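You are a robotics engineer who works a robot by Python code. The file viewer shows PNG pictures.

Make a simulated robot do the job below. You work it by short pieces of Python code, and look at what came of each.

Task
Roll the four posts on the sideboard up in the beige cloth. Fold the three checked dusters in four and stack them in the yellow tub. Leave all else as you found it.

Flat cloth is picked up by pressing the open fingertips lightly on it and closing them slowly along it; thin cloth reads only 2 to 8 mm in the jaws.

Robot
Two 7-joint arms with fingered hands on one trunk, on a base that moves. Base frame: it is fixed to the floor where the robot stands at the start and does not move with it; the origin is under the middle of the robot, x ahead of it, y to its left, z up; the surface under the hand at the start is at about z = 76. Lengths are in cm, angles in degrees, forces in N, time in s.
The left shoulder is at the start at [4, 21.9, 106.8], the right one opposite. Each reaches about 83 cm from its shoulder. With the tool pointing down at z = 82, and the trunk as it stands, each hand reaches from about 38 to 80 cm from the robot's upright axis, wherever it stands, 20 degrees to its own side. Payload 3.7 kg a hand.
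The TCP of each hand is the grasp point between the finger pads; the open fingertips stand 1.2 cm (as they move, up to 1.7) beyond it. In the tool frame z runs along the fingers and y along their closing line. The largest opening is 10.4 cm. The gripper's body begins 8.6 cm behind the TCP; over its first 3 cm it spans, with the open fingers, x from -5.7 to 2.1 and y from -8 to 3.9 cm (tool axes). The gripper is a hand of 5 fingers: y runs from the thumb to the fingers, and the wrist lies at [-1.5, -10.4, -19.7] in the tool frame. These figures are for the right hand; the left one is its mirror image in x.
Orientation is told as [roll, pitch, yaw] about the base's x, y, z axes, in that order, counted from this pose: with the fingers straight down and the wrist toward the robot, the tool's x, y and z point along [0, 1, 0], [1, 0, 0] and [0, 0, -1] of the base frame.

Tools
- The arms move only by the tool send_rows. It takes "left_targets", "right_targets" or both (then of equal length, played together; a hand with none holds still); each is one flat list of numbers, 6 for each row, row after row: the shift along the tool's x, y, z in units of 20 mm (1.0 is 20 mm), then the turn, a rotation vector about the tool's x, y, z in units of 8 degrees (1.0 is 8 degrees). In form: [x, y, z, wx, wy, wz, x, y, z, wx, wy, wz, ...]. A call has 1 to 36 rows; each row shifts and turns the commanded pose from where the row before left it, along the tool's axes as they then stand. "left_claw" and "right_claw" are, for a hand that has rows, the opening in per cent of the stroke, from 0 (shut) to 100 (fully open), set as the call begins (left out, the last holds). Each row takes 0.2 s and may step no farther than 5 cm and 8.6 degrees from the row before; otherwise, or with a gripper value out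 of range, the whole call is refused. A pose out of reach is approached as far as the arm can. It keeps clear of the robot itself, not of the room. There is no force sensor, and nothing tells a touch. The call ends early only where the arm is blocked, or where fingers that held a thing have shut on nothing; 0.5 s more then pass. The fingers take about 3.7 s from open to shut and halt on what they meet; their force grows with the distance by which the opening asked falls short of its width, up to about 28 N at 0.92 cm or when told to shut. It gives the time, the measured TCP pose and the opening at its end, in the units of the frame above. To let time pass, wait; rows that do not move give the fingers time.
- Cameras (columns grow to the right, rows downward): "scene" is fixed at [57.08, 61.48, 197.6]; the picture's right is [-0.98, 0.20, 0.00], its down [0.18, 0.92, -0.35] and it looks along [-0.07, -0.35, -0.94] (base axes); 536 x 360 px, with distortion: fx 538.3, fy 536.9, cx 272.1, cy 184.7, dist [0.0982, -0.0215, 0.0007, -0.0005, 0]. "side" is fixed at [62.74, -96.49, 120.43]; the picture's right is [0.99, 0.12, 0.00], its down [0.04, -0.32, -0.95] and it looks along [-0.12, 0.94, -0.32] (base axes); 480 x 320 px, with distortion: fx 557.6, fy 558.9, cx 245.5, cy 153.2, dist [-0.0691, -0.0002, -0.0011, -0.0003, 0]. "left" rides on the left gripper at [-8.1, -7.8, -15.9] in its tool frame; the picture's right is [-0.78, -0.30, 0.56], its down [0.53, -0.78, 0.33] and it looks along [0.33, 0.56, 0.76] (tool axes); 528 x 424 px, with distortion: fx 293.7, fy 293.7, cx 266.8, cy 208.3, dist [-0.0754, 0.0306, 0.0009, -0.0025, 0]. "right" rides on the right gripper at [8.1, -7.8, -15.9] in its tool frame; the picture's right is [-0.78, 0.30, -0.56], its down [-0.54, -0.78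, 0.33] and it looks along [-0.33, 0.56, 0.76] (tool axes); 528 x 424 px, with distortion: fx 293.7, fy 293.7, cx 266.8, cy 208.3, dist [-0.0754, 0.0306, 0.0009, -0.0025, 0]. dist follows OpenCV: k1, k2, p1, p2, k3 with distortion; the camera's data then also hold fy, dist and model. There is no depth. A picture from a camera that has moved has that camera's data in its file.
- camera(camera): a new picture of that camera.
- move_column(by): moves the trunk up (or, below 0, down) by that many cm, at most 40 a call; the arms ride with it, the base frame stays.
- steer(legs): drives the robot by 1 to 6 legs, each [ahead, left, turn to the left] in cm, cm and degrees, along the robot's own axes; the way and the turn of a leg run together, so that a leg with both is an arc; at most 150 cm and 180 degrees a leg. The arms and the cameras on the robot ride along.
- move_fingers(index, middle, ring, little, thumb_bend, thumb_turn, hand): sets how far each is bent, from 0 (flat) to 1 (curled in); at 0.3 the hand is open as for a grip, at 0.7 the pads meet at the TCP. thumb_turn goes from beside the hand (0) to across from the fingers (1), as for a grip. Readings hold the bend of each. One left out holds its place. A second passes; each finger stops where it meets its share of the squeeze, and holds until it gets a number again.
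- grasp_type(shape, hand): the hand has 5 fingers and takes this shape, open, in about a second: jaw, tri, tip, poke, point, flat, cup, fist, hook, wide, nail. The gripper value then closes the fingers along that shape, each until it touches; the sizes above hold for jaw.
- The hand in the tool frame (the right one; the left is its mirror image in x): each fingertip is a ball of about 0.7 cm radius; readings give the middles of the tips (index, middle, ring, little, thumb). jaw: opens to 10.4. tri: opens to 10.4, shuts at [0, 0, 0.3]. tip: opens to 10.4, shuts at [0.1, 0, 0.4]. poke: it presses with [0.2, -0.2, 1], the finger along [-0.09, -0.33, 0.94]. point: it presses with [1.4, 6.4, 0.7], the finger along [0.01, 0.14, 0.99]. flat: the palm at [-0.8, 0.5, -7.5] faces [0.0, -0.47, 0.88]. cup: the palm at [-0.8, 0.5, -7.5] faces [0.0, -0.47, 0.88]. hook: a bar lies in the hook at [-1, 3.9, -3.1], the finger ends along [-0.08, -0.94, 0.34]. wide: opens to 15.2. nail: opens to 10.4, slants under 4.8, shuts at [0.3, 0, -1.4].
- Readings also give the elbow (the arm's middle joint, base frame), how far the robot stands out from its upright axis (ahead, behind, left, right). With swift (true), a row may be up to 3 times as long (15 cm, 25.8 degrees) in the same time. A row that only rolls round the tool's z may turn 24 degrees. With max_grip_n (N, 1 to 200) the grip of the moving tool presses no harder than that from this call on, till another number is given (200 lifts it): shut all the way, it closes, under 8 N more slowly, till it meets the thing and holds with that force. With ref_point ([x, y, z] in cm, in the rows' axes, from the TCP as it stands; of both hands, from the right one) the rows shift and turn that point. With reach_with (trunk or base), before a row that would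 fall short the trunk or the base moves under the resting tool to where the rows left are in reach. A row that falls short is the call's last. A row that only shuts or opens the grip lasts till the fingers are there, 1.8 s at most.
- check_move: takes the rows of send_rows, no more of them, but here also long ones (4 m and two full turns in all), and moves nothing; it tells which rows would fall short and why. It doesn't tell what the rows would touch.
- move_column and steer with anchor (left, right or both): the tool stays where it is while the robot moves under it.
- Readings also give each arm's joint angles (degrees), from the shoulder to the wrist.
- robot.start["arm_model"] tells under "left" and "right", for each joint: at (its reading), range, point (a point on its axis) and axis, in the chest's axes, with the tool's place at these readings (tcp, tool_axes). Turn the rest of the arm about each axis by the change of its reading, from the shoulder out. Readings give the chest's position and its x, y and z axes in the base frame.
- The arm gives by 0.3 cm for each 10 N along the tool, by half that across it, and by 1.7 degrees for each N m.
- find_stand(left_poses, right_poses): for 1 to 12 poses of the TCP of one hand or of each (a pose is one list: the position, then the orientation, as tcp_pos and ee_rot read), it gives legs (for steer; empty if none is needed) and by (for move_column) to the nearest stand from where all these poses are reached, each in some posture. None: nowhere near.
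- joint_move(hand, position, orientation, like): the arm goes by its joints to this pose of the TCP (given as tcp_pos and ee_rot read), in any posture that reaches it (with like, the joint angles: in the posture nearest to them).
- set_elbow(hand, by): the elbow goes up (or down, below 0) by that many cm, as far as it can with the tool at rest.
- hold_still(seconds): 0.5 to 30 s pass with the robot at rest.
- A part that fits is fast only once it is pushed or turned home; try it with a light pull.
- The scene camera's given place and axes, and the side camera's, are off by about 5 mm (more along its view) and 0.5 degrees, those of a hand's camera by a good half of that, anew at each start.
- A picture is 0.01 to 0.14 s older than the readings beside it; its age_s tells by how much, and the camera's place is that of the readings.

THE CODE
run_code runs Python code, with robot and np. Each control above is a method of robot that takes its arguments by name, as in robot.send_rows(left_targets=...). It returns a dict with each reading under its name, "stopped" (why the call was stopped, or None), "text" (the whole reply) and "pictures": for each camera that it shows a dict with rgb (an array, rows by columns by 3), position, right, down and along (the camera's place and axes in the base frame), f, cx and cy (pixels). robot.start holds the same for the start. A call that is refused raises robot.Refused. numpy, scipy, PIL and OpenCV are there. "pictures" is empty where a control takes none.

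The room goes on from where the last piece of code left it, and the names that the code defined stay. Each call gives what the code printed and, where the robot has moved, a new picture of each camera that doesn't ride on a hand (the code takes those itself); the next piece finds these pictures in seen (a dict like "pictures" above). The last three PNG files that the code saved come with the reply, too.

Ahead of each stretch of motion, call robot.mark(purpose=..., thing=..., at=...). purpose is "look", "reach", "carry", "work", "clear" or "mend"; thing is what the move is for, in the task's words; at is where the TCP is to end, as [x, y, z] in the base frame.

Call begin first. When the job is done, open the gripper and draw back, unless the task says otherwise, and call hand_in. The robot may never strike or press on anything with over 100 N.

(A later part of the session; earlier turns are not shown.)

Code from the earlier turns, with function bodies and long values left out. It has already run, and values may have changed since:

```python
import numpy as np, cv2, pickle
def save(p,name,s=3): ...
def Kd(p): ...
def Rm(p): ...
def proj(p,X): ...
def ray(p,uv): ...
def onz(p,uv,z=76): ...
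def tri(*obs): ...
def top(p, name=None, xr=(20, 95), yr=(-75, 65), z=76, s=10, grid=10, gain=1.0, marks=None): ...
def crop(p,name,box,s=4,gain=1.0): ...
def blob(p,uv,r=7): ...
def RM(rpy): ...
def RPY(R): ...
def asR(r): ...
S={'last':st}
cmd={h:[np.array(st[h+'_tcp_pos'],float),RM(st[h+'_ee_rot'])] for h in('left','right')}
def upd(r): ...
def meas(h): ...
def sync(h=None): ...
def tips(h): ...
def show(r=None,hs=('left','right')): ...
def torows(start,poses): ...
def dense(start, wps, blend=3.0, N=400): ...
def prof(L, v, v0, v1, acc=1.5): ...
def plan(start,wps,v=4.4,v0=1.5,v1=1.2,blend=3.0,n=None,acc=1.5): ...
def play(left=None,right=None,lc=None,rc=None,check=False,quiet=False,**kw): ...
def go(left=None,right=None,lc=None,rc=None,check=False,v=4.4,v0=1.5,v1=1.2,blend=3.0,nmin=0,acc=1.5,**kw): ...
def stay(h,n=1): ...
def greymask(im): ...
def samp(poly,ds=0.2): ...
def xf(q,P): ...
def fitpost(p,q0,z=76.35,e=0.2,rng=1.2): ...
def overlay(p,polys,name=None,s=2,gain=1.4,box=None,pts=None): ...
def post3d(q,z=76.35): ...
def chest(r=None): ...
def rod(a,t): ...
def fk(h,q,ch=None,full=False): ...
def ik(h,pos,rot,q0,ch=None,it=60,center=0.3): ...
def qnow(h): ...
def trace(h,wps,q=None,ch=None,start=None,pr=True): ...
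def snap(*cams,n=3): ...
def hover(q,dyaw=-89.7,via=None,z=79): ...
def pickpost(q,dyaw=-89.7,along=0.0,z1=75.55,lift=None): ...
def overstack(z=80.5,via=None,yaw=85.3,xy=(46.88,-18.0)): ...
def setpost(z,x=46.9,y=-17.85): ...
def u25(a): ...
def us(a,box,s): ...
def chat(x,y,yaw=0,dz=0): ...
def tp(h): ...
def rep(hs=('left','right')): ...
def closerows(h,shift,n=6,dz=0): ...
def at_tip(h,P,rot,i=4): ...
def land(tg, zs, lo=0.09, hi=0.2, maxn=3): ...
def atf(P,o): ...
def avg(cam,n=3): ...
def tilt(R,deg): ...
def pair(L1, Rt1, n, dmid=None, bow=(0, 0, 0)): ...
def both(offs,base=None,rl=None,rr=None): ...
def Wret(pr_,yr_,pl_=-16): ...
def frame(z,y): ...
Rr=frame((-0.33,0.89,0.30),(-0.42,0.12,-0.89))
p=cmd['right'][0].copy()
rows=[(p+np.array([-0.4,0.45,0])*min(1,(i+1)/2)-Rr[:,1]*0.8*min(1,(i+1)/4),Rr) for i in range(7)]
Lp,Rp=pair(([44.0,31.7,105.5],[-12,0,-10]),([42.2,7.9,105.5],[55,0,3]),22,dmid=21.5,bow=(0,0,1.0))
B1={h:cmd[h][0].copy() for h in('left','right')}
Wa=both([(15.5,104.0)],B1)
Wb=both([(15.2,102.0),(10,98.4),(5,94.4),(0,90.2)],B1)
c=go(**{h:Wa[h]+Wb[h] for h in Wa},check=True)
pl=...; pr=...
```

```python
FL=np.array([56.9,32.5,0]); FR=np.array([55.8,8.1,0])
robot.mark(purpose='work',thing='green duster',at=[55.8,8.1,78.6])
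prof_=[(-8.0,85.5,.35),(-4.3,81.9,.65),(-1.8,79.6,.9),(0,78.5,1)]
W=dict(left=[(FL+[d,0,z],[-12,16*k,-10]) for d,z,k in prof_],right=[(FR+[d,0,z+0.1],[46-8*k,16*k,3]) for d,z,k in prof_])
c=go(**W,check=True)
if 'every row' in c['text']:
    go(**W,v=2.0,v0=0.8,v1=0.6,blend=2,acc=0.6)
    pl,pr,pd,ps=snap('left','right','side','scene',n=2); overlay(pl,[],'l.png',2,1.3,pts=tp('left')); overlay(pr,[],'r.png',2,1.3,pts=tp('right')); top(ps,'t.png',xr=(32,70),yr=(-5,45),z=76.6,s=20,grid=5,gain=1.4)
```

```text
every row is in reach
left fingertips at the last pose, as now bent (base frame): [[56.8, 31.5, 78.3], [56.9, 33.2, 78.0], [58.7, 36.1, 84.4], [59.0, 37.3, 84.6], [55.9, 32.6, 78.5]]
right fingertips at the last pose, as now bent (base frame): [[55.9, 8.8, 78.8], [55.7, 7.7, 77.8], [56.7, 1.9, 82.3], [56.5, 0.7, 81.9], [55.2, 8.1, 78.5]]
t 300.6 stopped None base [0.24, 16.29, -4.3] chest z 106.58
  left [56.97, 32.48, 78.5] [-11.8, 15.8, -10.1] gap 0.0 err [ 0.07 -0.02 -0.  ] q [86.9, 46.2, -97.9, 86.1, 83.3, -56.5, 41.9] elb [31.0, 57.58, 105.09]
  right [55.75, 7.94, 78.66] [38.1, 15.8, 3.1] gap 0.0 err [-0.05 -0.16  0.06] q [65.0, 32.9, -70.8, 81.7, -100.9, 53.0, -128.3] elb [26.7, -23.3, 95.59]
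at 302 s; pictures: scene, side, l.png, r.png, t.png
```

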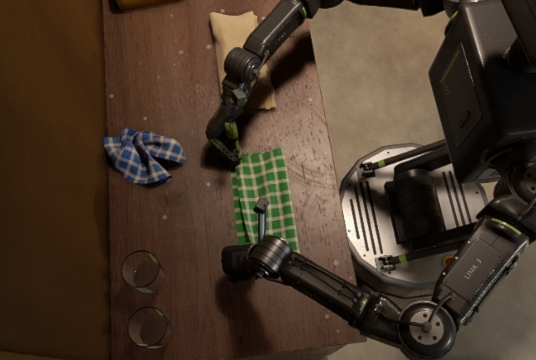

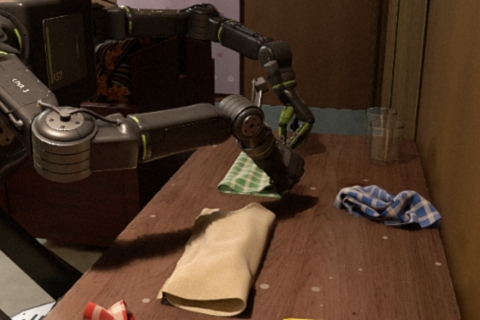

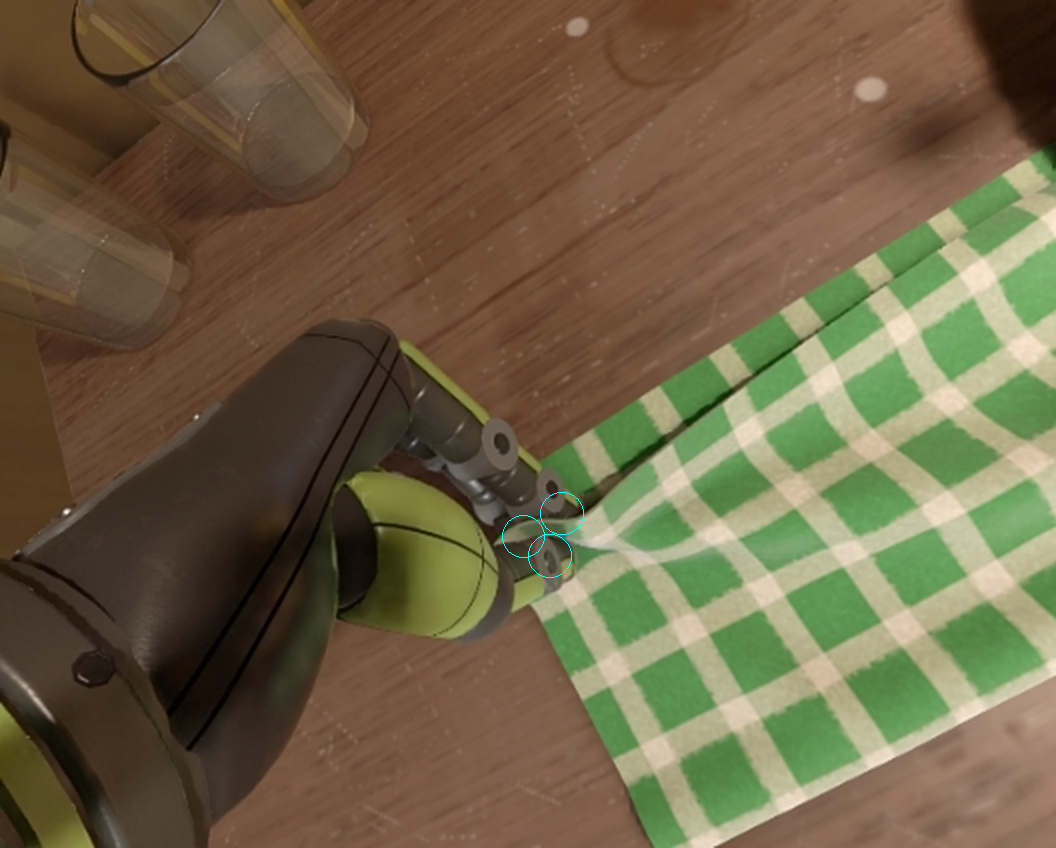

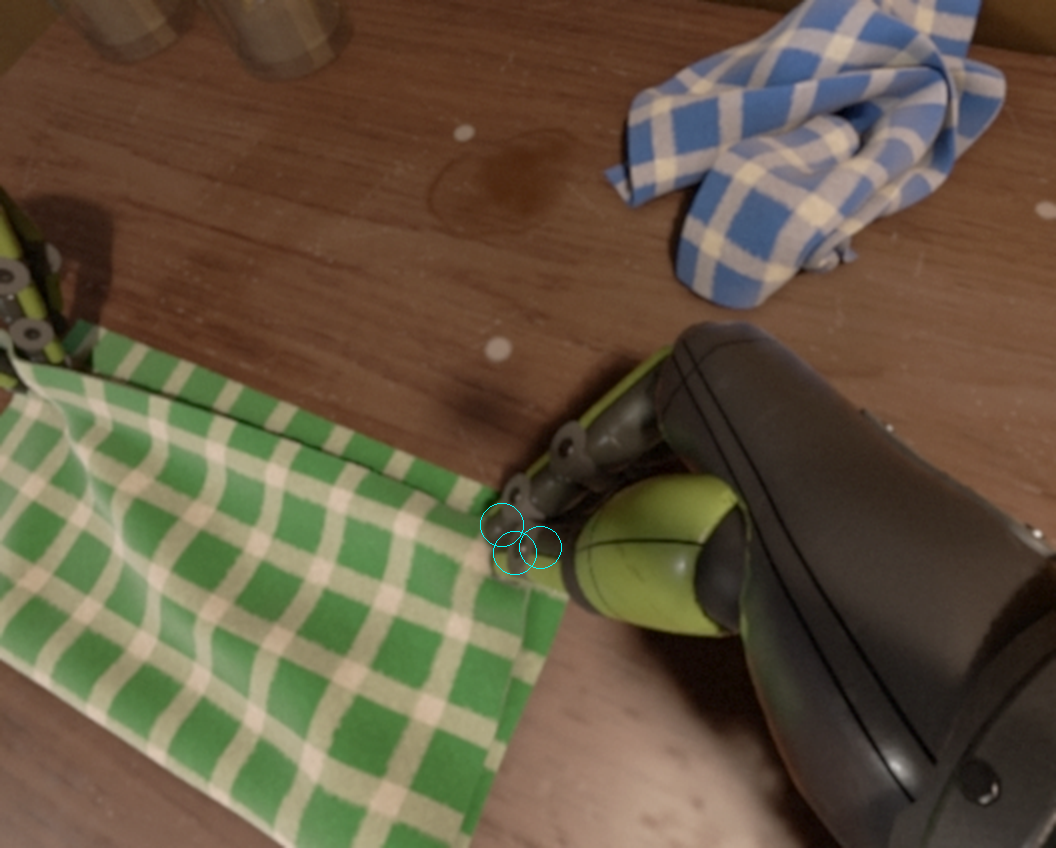

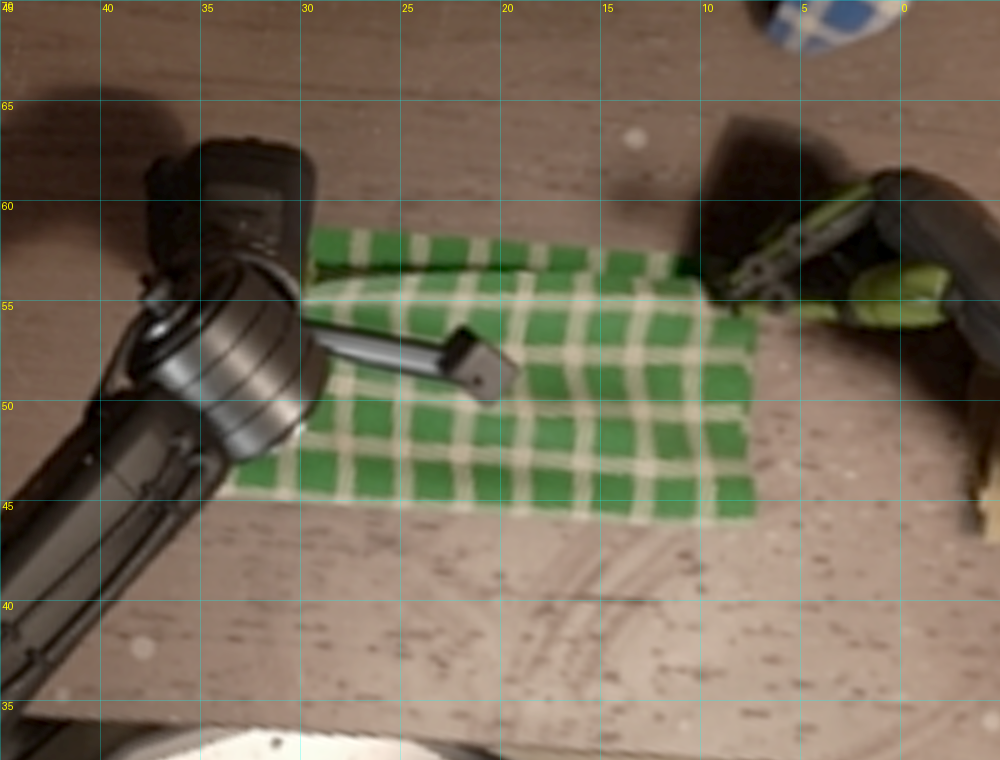

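```python
a=cmd['left'][0].copy(); b=cmd['right'][0].copy(); Ra=cmd['left'][1]; Rb=cmd['right'][1]
a1=a+[1.3,0,-0.3]; b1=b+[0.9,-0.55,-0.15]
play([(a+(a1-a)*k,Ra) for k in(.4,.8,1)],[(b+(b1-b)*k,Rb) for k in(.4,.8,1)],quiet=True)
robot.mark(purpose='clear',thing='green duster',at=[59,33,84])
L_=[(a1+d,Ra) for d in np.array([[0,0,0],[0.3,0,0],[0.8,0,0.1],[1.5,0.2,0.2],[2.3,0.4,0.5],[3,0.6,1.4],[3.2,0.8,3]])]
R_=[(b1+d,Rb) for d in np.array([[0,0,0],[0.2,0,0],[0.6,-0.1,0.1],[1.1,-0.4,0.3],[1.6,-0.9,0.7],[1.9,-1.6,1.6],[2,-2.6,3]])]
Wl=[([58.5,35,85],[-6,8,-35]),([52,35,85],[0,0,-88])]
Wr=[([57,0,88],[25,8,-10]),([50,-10,94],[0,0,-45])]
n=12
L_+=plan(L_[-1],Wl,v=4.4,v0=2,v1=0.8,n=n); R_+=plan(R_[-1],Wr,v=4.4,v0=2,v1=0.8,n=n)
c=play(L_,R_,check=True)
if 'every row' in c['text']:
    play(L_,R_,lc=36,rc=36)
    pl,pr,pd,ps=snap('left','right','side','scene',n=2); overlay(pl,[],'l.png',2,1.3,pts=tp('left')); crop(pd,'s.png',(190,110,330,210),7,1.3); top(ps,'t.png',xr=(32,70),yr=(-5,45),z=76.6,s=20,grid=5,gain=1.4)
```

```text
every row is in reach
left fingertips at the last pose, as now bent (base frame): [[51.1, 34.9, 84.6], [52.7, 35.0, 84.6], [54.4, 35.6, 91.6], [55.6, 35.6, 92.1], [52.0, 36.0, 84.6]]
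right fingertips at the last pose, as now bent (base frame): [[50.6, -9.7, 93.7], [49.5, -10.8, 93.7], [48.0, -11.7, 100.7], [47.0, -12.4, 101.1], [49.6, -9.8, 93.7]]
t 311.6 stopped None base [0.24, 16.29, -4.3] chest z 106.56
  left [52.01, 35.0, 85.03] [0.1, 0.0, -88.0] gap 3.91 err [0.01 0.   0.03] q [82.4, 54.3, -81.8, 85.7, 115.9, -69.7, -57.6] elb [27.89, 60.89, 104.18]
  right [49.95, -10.19, 94.06] [0.0, -0.1, -45.0] gap 3.77 err [-0.05 -0.19  0.06] q [94.6, 43.4, -82.1, 107.5, -120.9, 106.8, -83.4] elb [25.3, -28.0, 108.91]
at 312 s; pictures: scene, side, l.png, s.png, t.png
```

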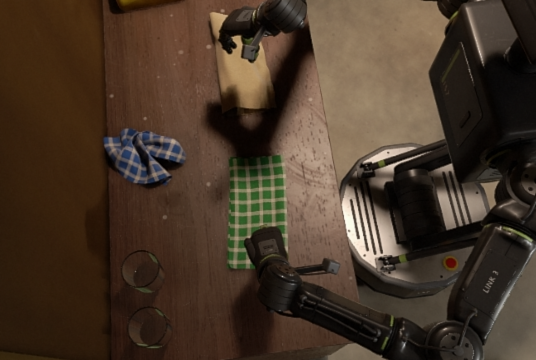

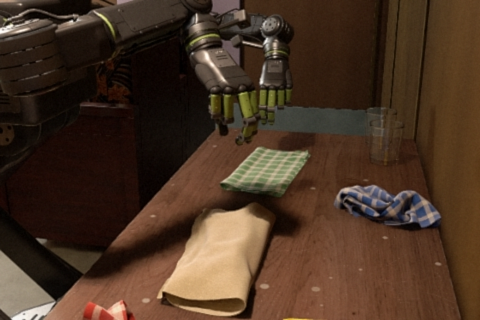

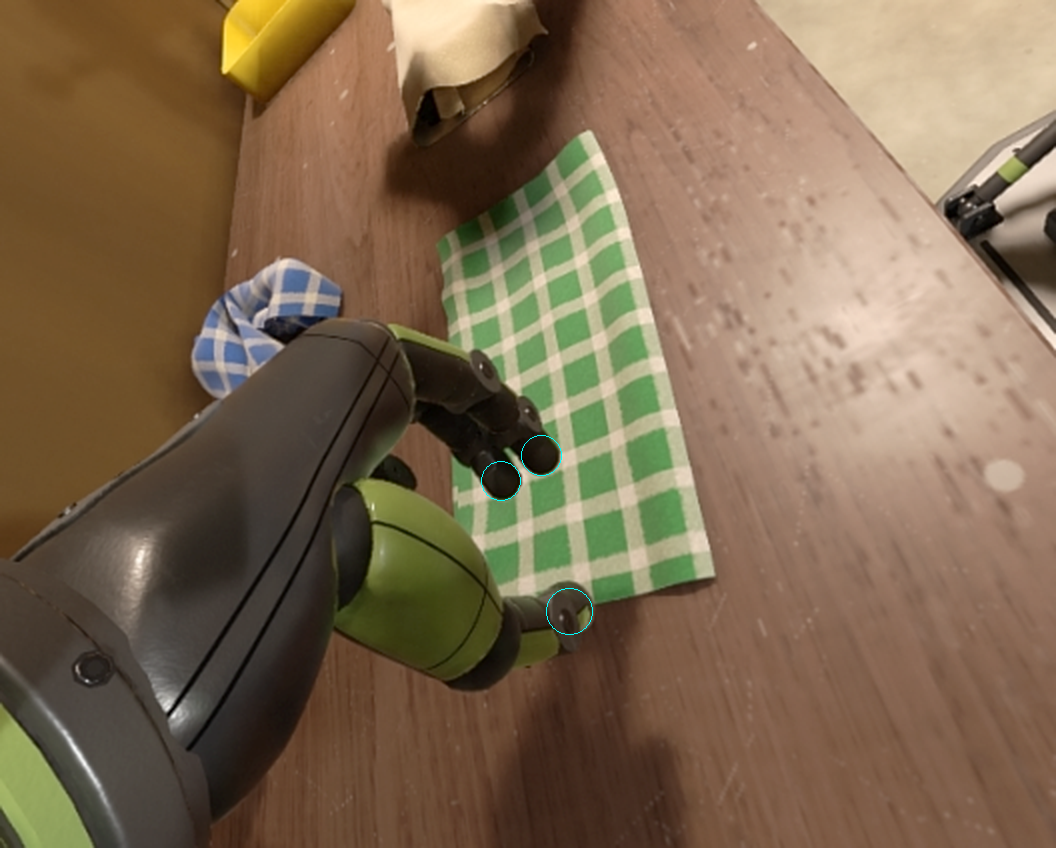

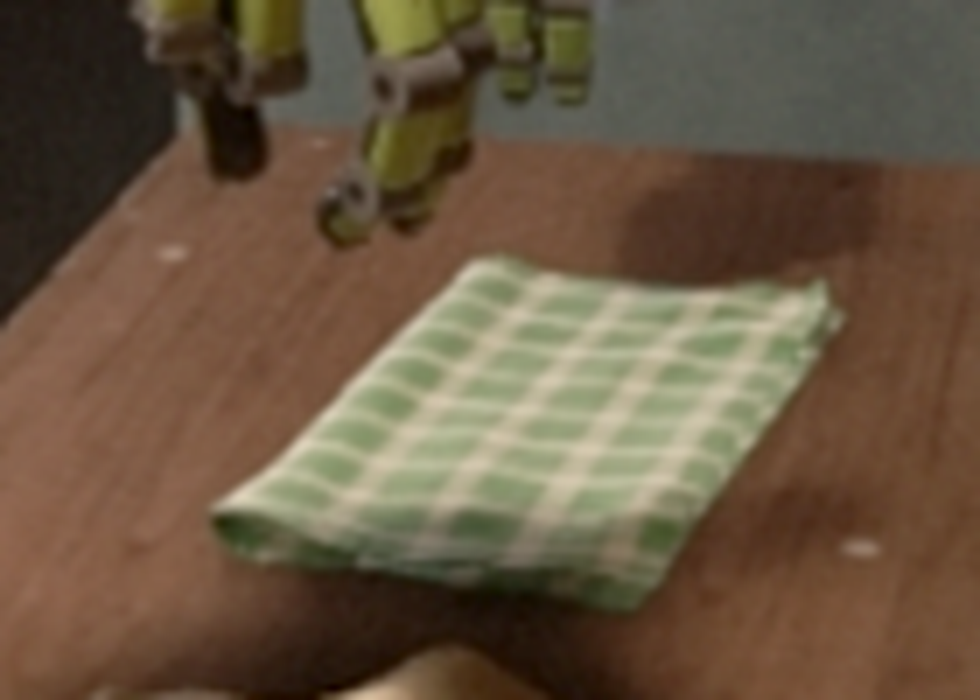

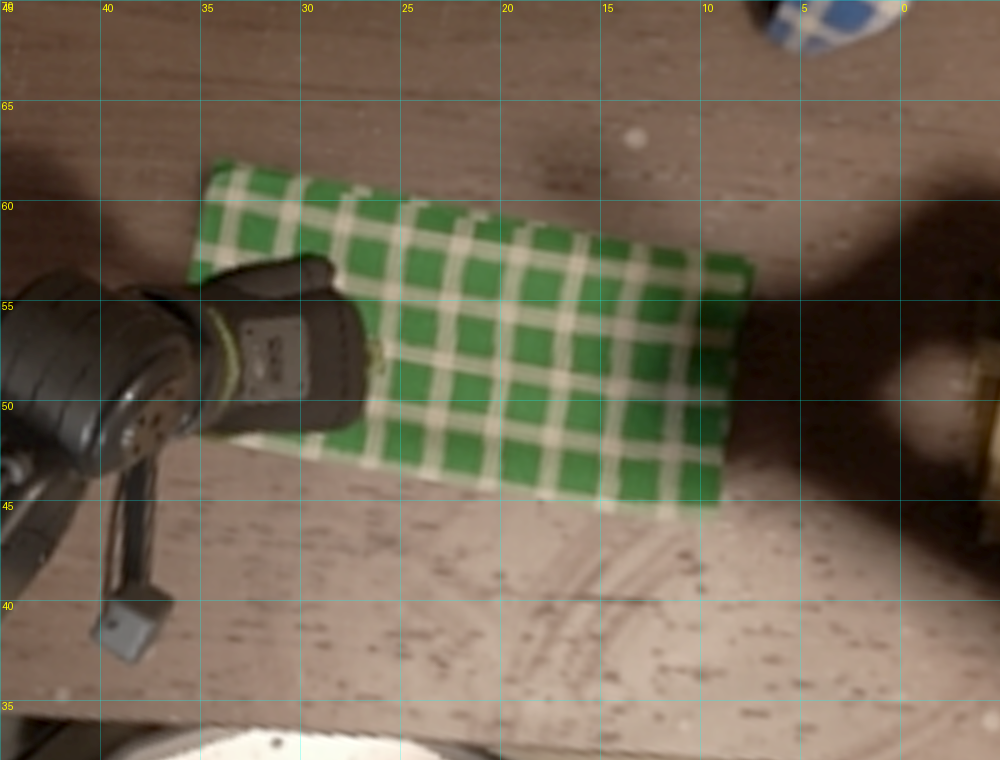

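```python
for uv in [(217,158),(757,262),(718,512),(190,280)]: print([70-uv[1]/20,45-uv[0]/20])
print([onz(pl,us(uv,(0,0),2),z).round(1) for uv,z in [((715,577),77.3),((590,130),77.3),((440,243),76.5),((600,603),76.7)]])
Rm_=RM([0,0,81]); tgt=np.array([53,20.5,87])
for like in ([85,25,-64,87,53,-92,53],[85,35,-80,90,70,-75,-30]):
    q1,e,pts=ik('right',tgt,Rm_,like); print(q1.round(),e,pts[3].round(),pts[5].round())
q0=qnow('right')
for s in np.linspace(0,1,11):
    P_,T_,pts,axs=fk('right',q0+(q1-q0)*s,None,True); print(round(s,1),P_.round(),'cam',(P_+T_@[8.1,-7.8,-15.9]).round(),'wr',pts[5].round())
```

```text
[62.1, 34.15]
[56.9, 7.149999999999999]
[44.4, 9.100000000000001]
[56.0, 35.5]
[array([49.1, 36.9, 77.3]), array([44.2,  9.3, 77.3]), array([57.3,  7.3, 76.5]), array([54.5, 35.7, 76.7])]
[ 79.   9. -70.  69.  91. -70. -31.] 2.5903659638658775e-14 [ 33. -11. 101.] [ 53.  10. 107.]
[ 79.   9. -70.  69.  91. -70. -31.] 2.8489999757161263e-15 [ 33. -11. 101.] [ 53.  10. 107.]
0.0 [ 50. -10.  94.] cam [ 50.   1. 110.] wr [ 41.  -4. 114.]
0.1 [48.  2. 92.] cam [ 50.   4. 111.] wr [ 43.  -3. 114.]
0.2 [46. 12. 96.] cam [ 52.   6. 113.] wr [ 44.  -2. 113.]
0.3 [ 46.  20. 104.] cam [ 54.   6. 114.] wr [ 46.  -0. 113.]
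0.4 [ 49.  23. 112.] cam [ 57.   5. 113.] wr [ 47.   1. 112.]
0.5 [ 56.  23. 117.] cam [ 58.   5. 109.] wr [ 48.   2. 111.]
0.6 [ 64.  20. 117.] cam [ 58.   6. 105.] wr [ 49.   4. 111.]
0.7 [ 70.  17. 110.] cam [ 55.   7. 101.] wr [ 50.   5. 110.]
0.8 [ 69.  17. 100.] cam [51. 10. 99.] wr [ 51.   7. 109.]
0.9 [63. 18. 91.] cam [ 47.  13. 100.] wr [ 52.   8. 108.]
1.0 [53. 20. 87.] cam [ 44.  14. 103.] wr [ 53.  10. 107.]
at 312 s; pictures: none, as the robot has not moved
```

```python
robot.mark(purpose='clear',thing='green duster',at=[43,48,99])
go(left=[([48,42,93],[0,0,-55]),([43,48,99],[0,0,-15])],v=4.4)
robot.mark(purpose='reach',thing='green duster',at=[52.7,21.3,86])
try:
    r=upd(robot.joint_move(hand='right',position=[52.7,21.3,86],orientation=[0,0,80.6],like=[79,9,-70,69,91,-70,-31])); sync(); show()
    pr,ps=snap('right','scene',n=2); overlay(pr,[],'r.png',2,1.3,pts=tp('right')); top(pr,'t.png',xr=(38,68),yr=(0,42),z=76.6,s=24,grid=5,gain=1.4)
except robot.Refused as e: print('refused',e)
```

```text
t 314.5 stopped None base [0.24, 16.29, -4.3] chest z 106.56
  left [42.91, 48.04, 99.01] [-0.2, -0.2, -15.2] gap 3.91 err [-0.09  0.04  0.01] q [97.9, 87.3, -72.1, 122.6, 88.4, -77.7, 26.1] elb [11.79, 69.21, 107.7]
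t 319.9 stopped None base [0.24, 16.29, -4.3] chest z 106.58
  left [42.91, 48.12, 99.01] [0.0, -0.1, -14.9] gap 3.91 err [0. 0. 0.] q [98.0, 87.1, -72.0, 122.8, 88.1, -78.2, 26.7] elb [11.91, 69.11, 107.69]
  right [52.68, 21.37, 85.99] [-0.1, 0.1, 80.4] gap 3.77 err [0. 0. 0.] q [76.7, 8.4, -68.9, 70.0, 88.0, -70.0, -29.1] elb [33.31, -11.0, 100.0]
at 320 s; pictures: scene, side, r.png, t.png
```

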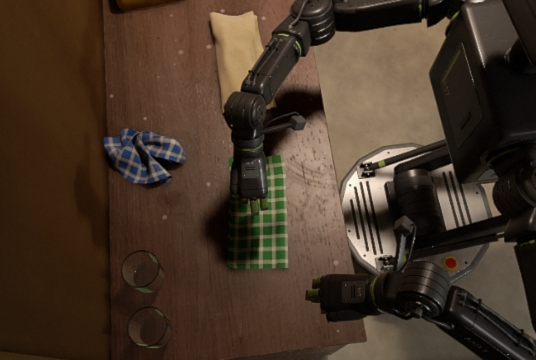

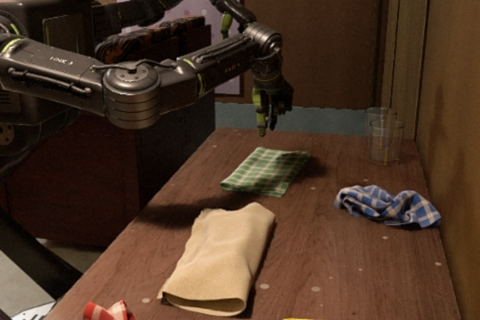

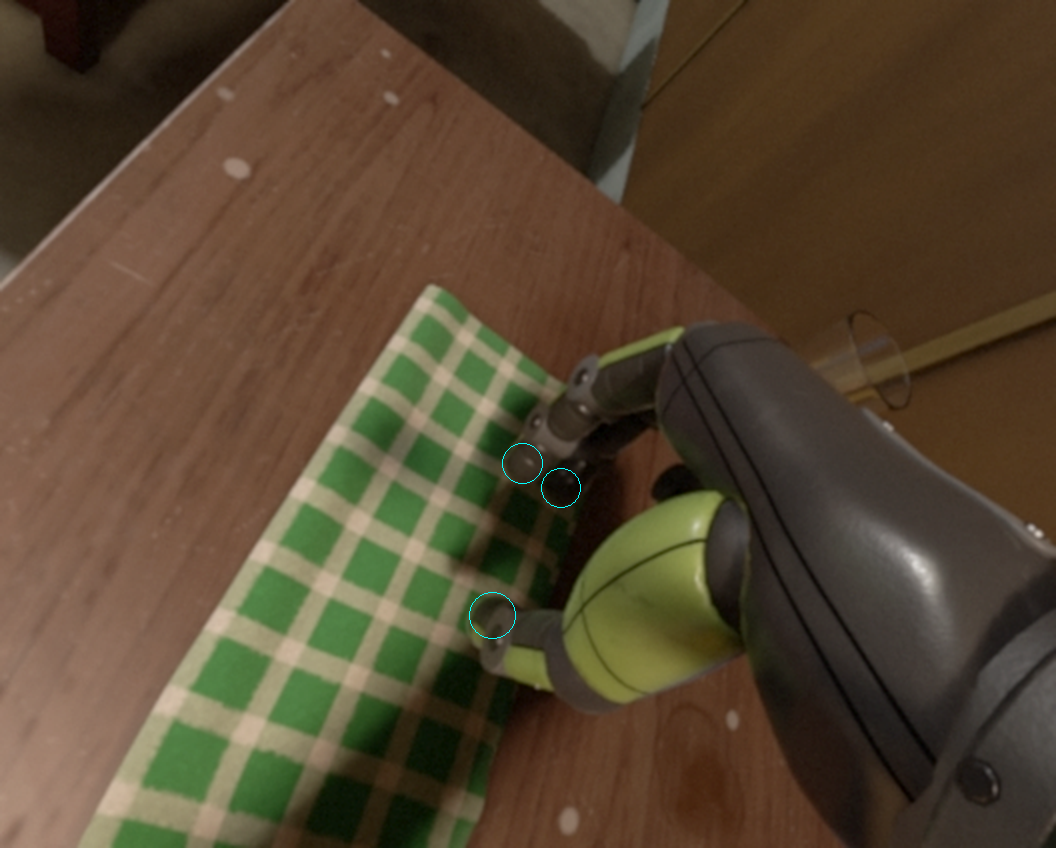

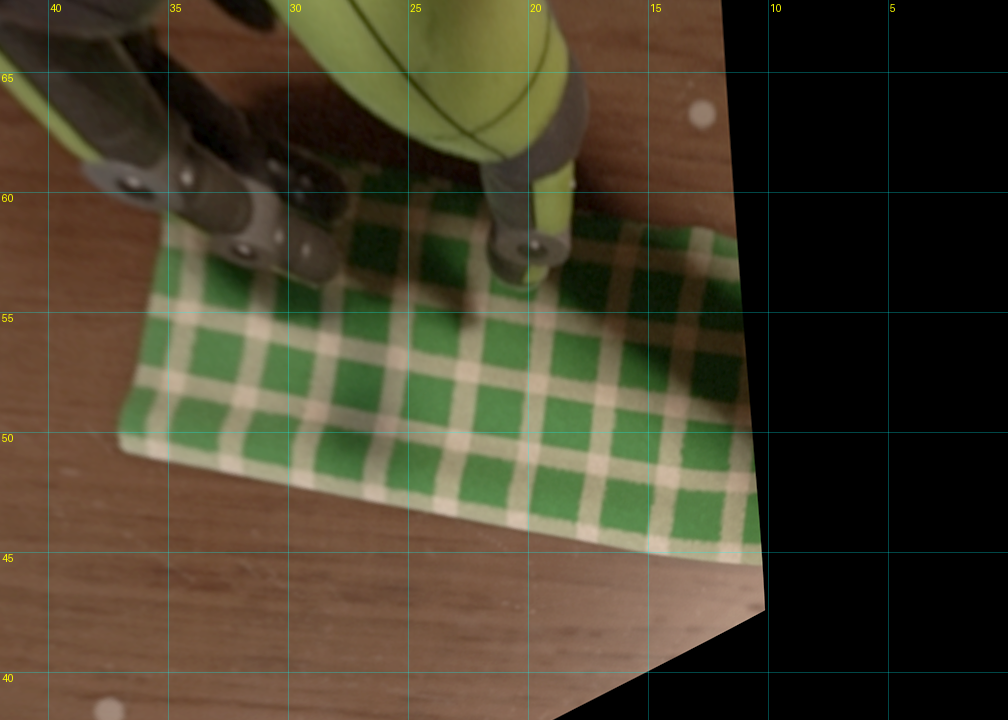

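```python
Rr=RM([0,0,80.4])
go(right=[([53.1,22.0,79.6],Rr)],rc=62,v=1.8,v0=0.8,v1=1.0)
rep(['right'])
t=np.array(S['last']['right_fingertips']); dz=t[[0,1],2].mean()-t[4,2]; pit=-np.degrees(dz/(t[0,1]-t[4,1])); print(pit)
Rr=RM([0,-0.8,80.4])
land({'right':(np.array([53.1,22.0]),Rr)},{'right':77.35},hi=0.25,maxn=4)
pr=snap('right',n=1); overlay(pr,[],'r.png',2,1.5,pts=tp('right'))
```

```text
t 321.4 stopped None base [0.24, 16.29, -4.3] chest z 106.58
  right [53.04, 21.96, 79.58] [-0.1, 0.2, 80.5] gap 6.34 err [-0.06 -0.04 -0.02] q [70.7, 6.7, -70.6, 66.2, 84.8, -65.1, -33.5] elb [32.48, -10.01, 96.81]
    right tips [[0.83, 4.04, 0.45], [-0.91, 3.87, 0.45], [-0.03, -3.99, 0.33]] world z [79.11 79.12 79.26]
-0.85622584577458
right z 77.31 preload -0.02 tips z [76.92 76.92 76.92]
right z 77.15 preload 0.02 tips z [76.76 76.81 76.76]
right z 77.06 preload 0.13 tips z [76.67 76.72 76.67]
at 324 s; pictures: scene, side, r.png
```

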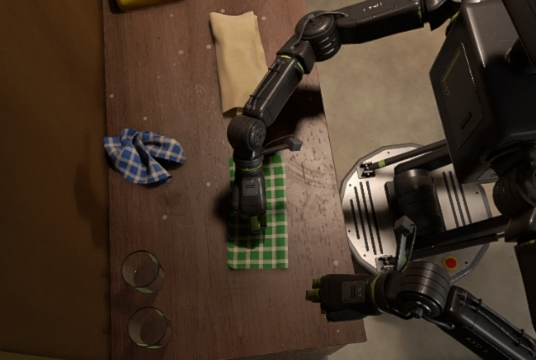

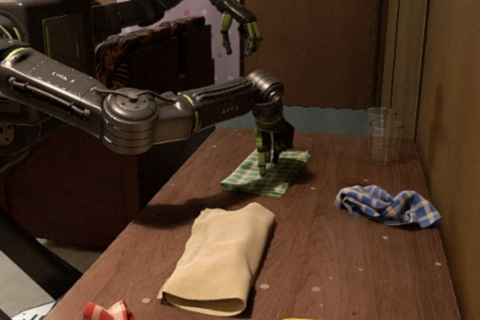

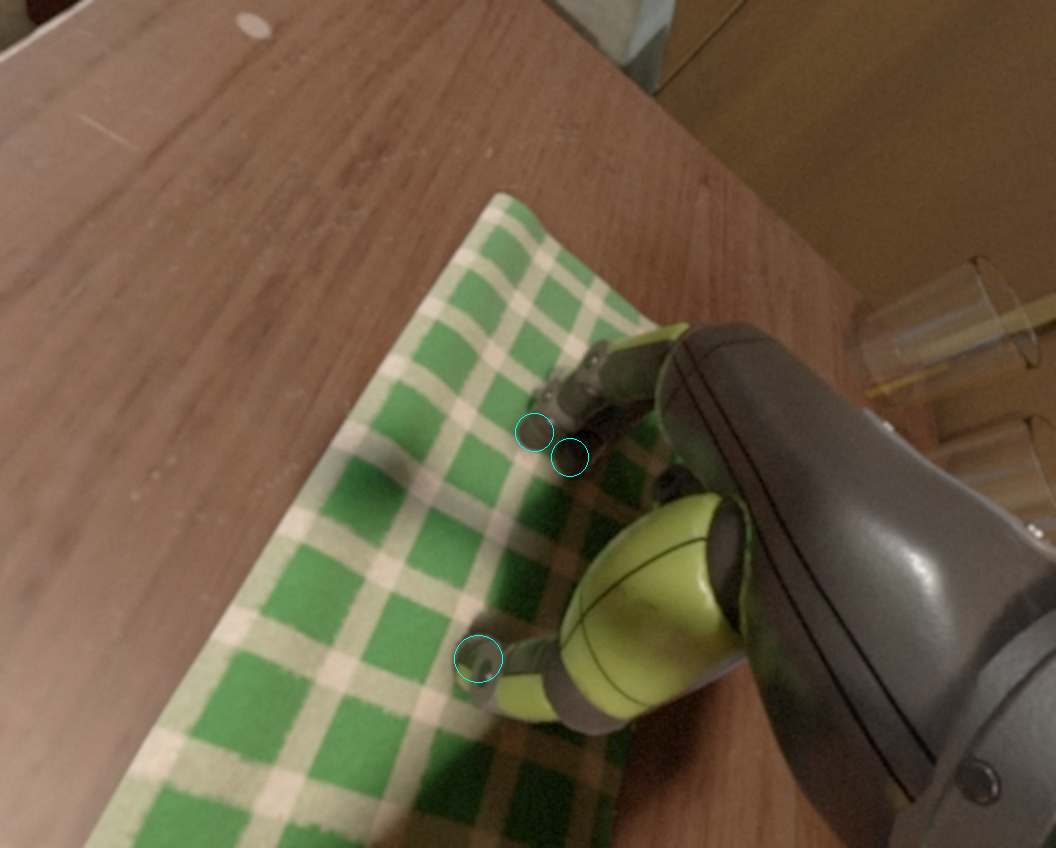

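```python
robot.mark(purpose='work',thing='green duster',at=[53.1,22.0,77.1])
p,Rr=cmd['right']
play(right=[(p+[0,0,0.04*min(1,i/4)],Rr) for i in range(13)],rc=0,max_grip_n=12); rep(['right'])
pr,pd,ps=snap('right','side','scene',n=1); overlay(pr,[],'r.png',2,1.5,pts=tp('right')); crop(pd,'s.png',(190,110,330,210),7,1.3); top(ps,'t.png',xr=(38,68),yr=(0,42),z=76.6,s=20,grid=5,gain=1.4)
```

```text
t 329.3 stopped None base [0.24, 16.29, -4.3] chest z 106.59
  right [53.04, 22.09, 77.27] [-0.2, -1.0, 80.5] gap 0.0 err [-0.06  0.09  0.28] q [67.9, 6.6, -70.5, 65.0, 84.2, -62.7, -36.0] elb [32.01, -9.91, 95.3]
    right tips [[0.81, 0.12, 0.41], [-1.01, 0.2, 0.49], [-0.06, -1.31, 0.38]] world z [76.86 76.79 76.87]
at 329 s; pictures: scene, side, r.png, s.png, t.png
```

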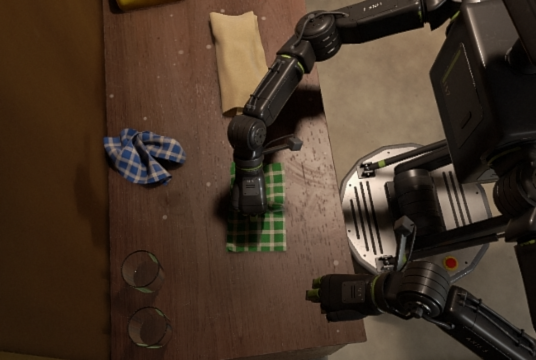

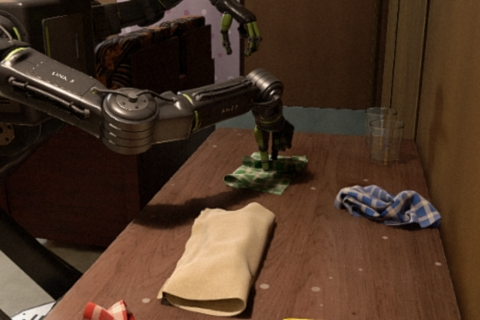

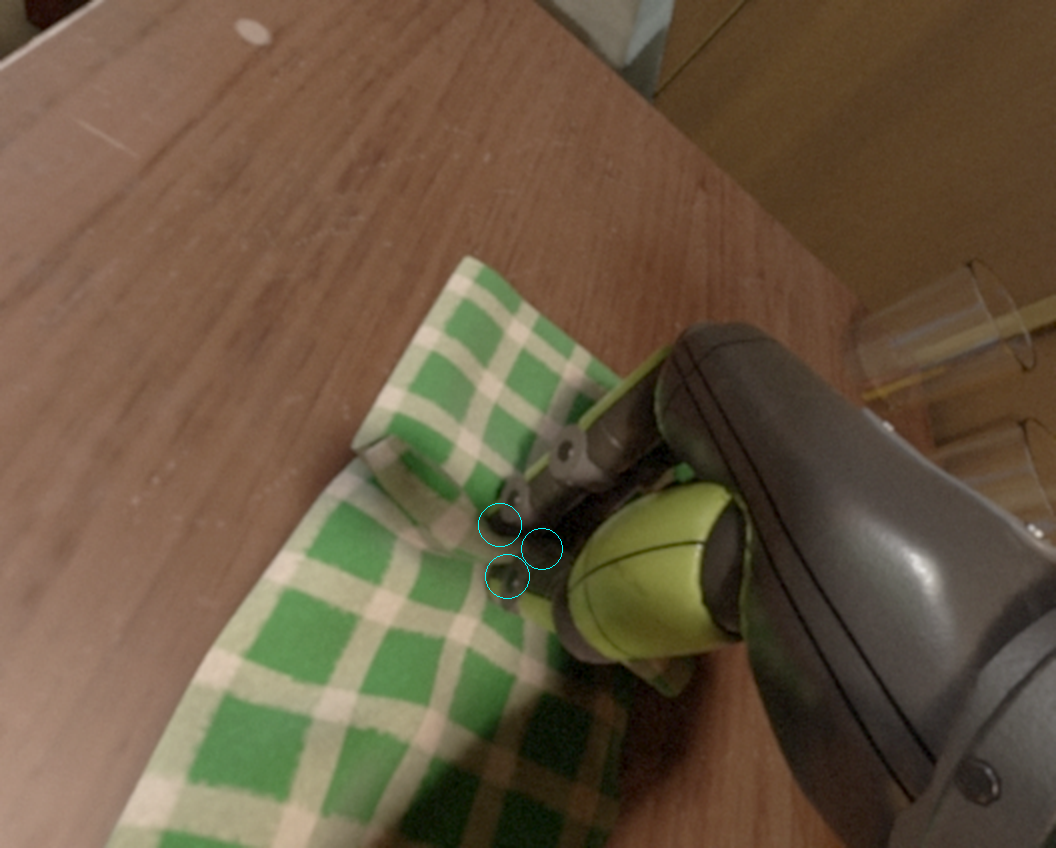

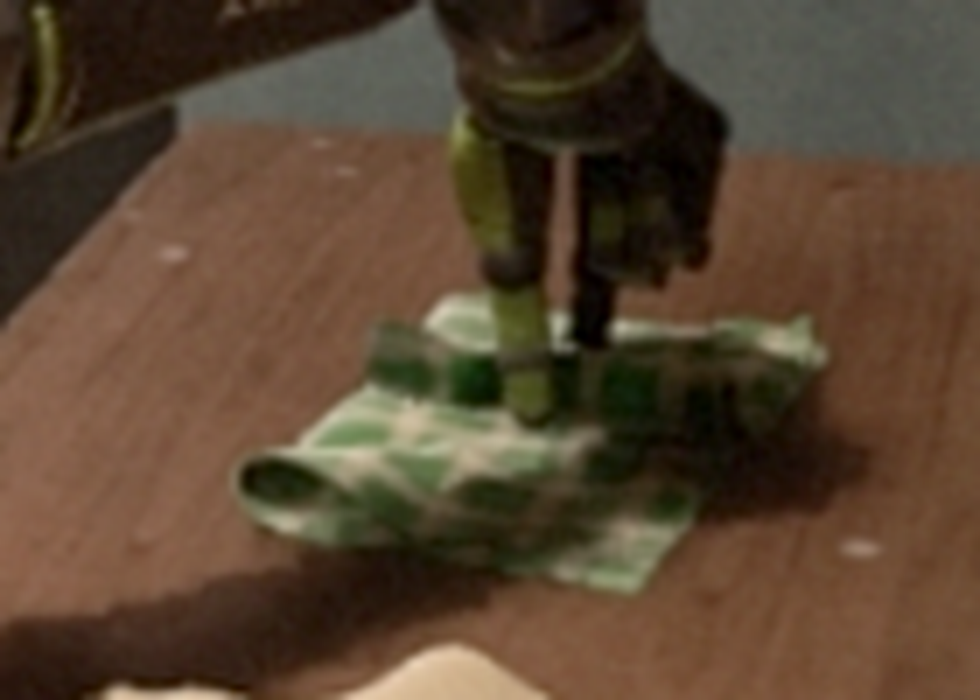

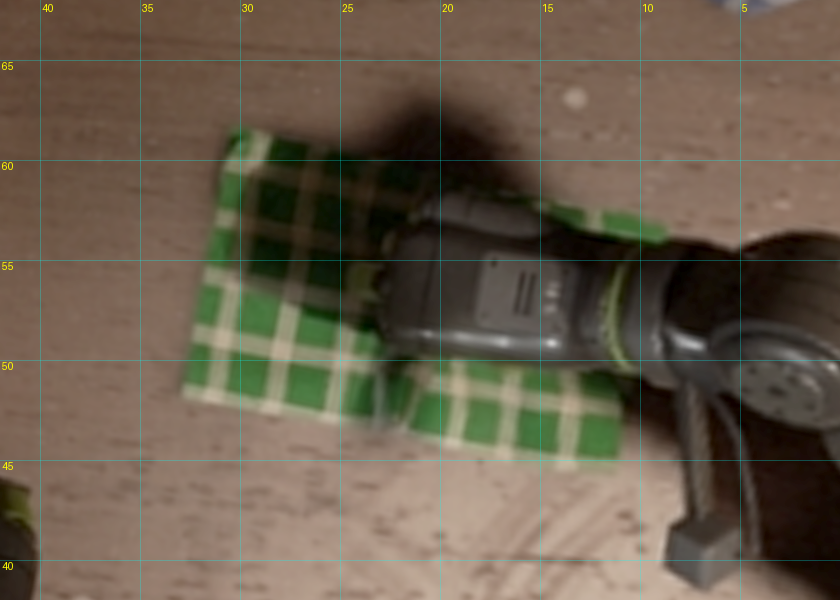

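```python
robot.mark(purpose='work',thing='green duster',at=[53,21.5,93])
go(right=[(p+[0,0,2],Rr),([53,21.5,93],Rr)],v=2.0,v0=0.5,v1=0.8,acc=0.5); rep(['right'])
pl,pr,pd,ps=snap('left','right','side','scene',n=1); overlay(pr,[],'r.png',2,1.5,pts=tp('right')); crop(pd,'s.png',(200,70,330,200),7,1.3); overlay(pl,[],'l.png',2,1.3)
```

```text
t 332.0 stopped None base [0.24, 16.29, -4.3] chest z 106.57
  right [53.05, 21.51, 93.01] [0.0, -1.0, 80.4] gap 0.0 err [0.05 0.01 0.01] q [82.7, 7.0, -64.7, 68.1, 91.0, -75.5, -27.6] elb [33.91, -10.3, 103.5]
    right tips [[0.81, 0.12, 0.41], [-1.05, 0.22, 0.35], [-0.09, -1.26, 0.43]] world z [92.6  92.66 92.56]
at 333 s; pictures: scene, side, r.png, s.png, l.png
```

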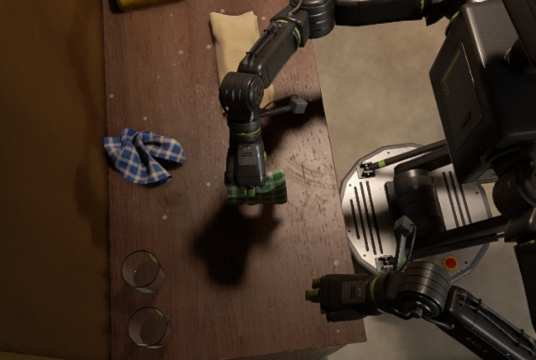

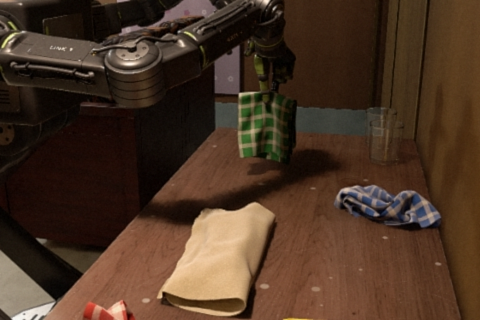

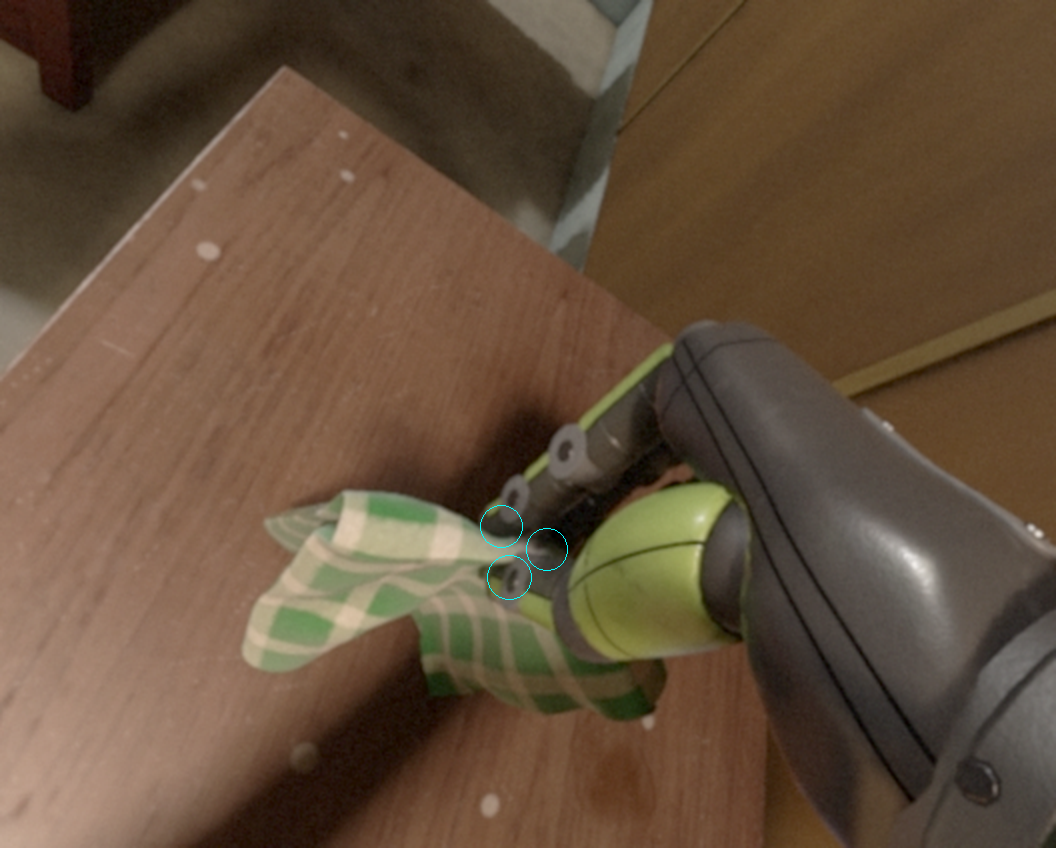

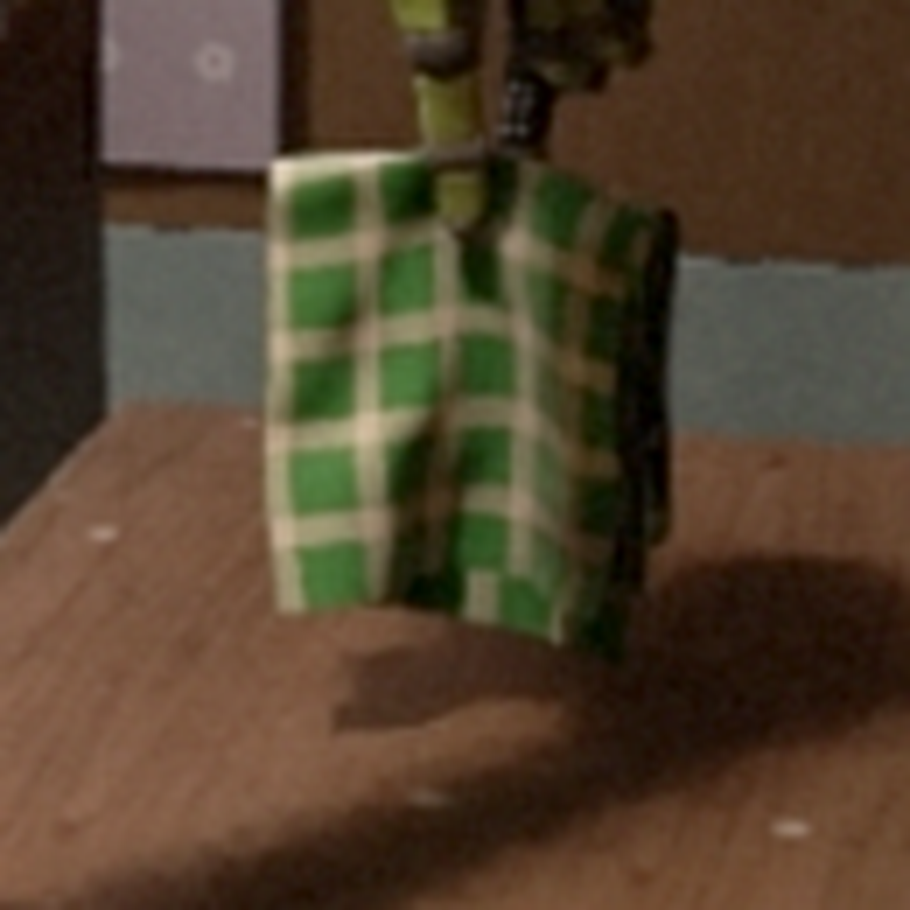

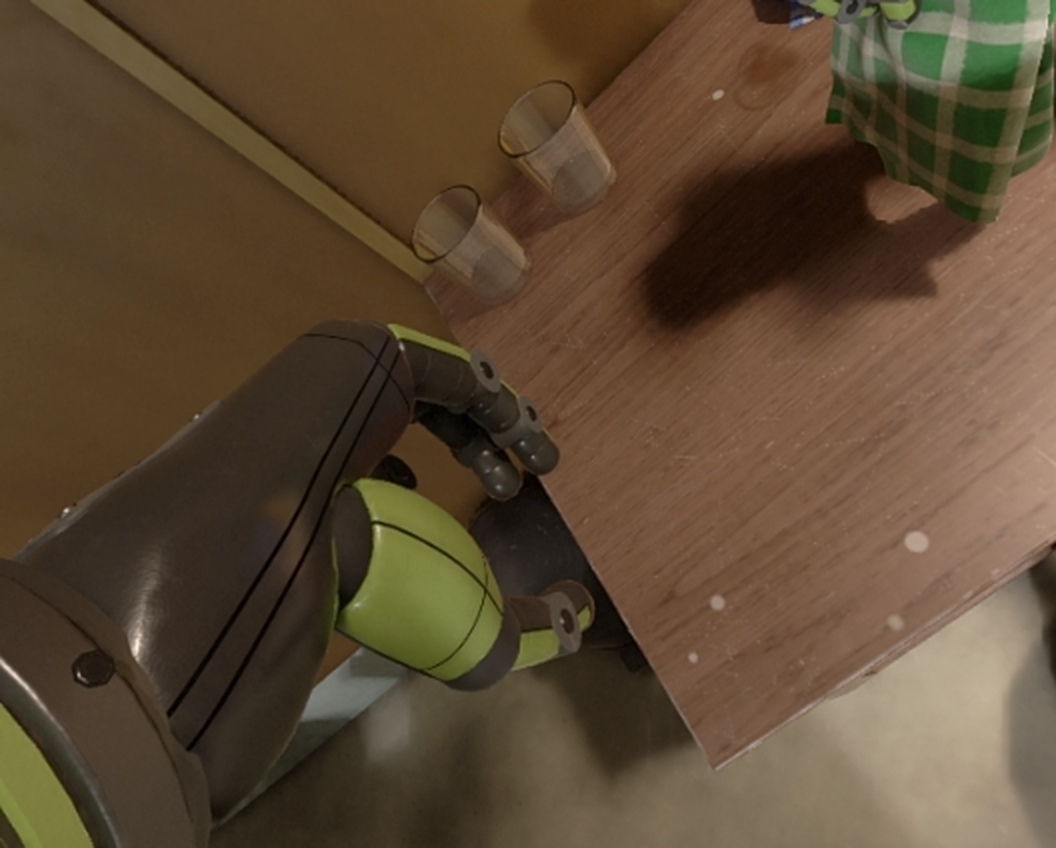

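```python
robot.mark(purpose='carry',thing='green duster',at=[58,-51.5,100])
W=[([55,12,98.5],[0,0,55]),([60.5,-13.5,100],[0,-5,2])]
trace('right',W); c=go(right=W,check=True)
if 'every row' in c['text']:
    go(right=W,v=4.0,v0=1.0,v1=1.0,acc=0.8)
    r=upd(robot.steer(legs=[[0,-38,0]])); sync(); show(); print(r['stopped'])
    pl,pr,pd,ps=snap('left','right','side','scene',n=2); overlay(pr,[],'r.png',2,1.3,pts=tp('right')); overlay(pl,[],'l.png',2,1.3)
```

```text
right [55.  12.  98.5] [ 0.  0. 55.] q [ 92.  22. -71.  79.  89. -73.  -3.] err 0.0 elb [ 32. -18. 108.] wr [ 50.   3. 118.]
right [ 60.5 -13.5 100. ] [ 0. -5.  2.] q [ 95.  46. -75.  83.  70. -72.  31.] err 0.0 elb [ 24. -29. 109.] wr [ 48. -15. 119.]
every row is in reach
right fingertips at the last pose, as now bent (base frame): [[60.8, -12.7, 99.6], [61.0, -14.6, 99.6], [59.8, -16.1, 106.5], [59.7, -17.3, 106.9], [59.5, -13.7, 99.5]]
t 336.4 stopped None base [0.24, 16.29, -4.3] chest z 106.69
  right [60.68, -13.56, 100.01] [-0.2, -4.9, 2.4] gap 0.0 err [ 0.18 -0.06  0.01] q [88.5, 44.1, -64.2, 82.7, 65.0, -77.5, 28.1] elb [25.0, -28.39, 107.0]
t 339.3 stopped None base [-2.84, -21.63, -4.7] chest z 106.67
  left [39.93, 9.99, 99.0] [0.1, -0.1, -14.9] gap 3.91 err [0. 0. 0.] q [97.7, 87.3, -72.1, 122.8, 88.0, -77.8, 26.5] elb [8.79, 31.2, 107.81]
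  right [57.7, -51.58, 99.99] [0.2, -4.9, 2.4] gap 0.0 err [0. 0. 0.] q [88.3, 44.2, -64.0, 82.7, 65.2, -77.3, 28.1] elb [21.9, -66.42, 106.89]
None
at 340 s; pictures: scene, side, r.png, l.png
```

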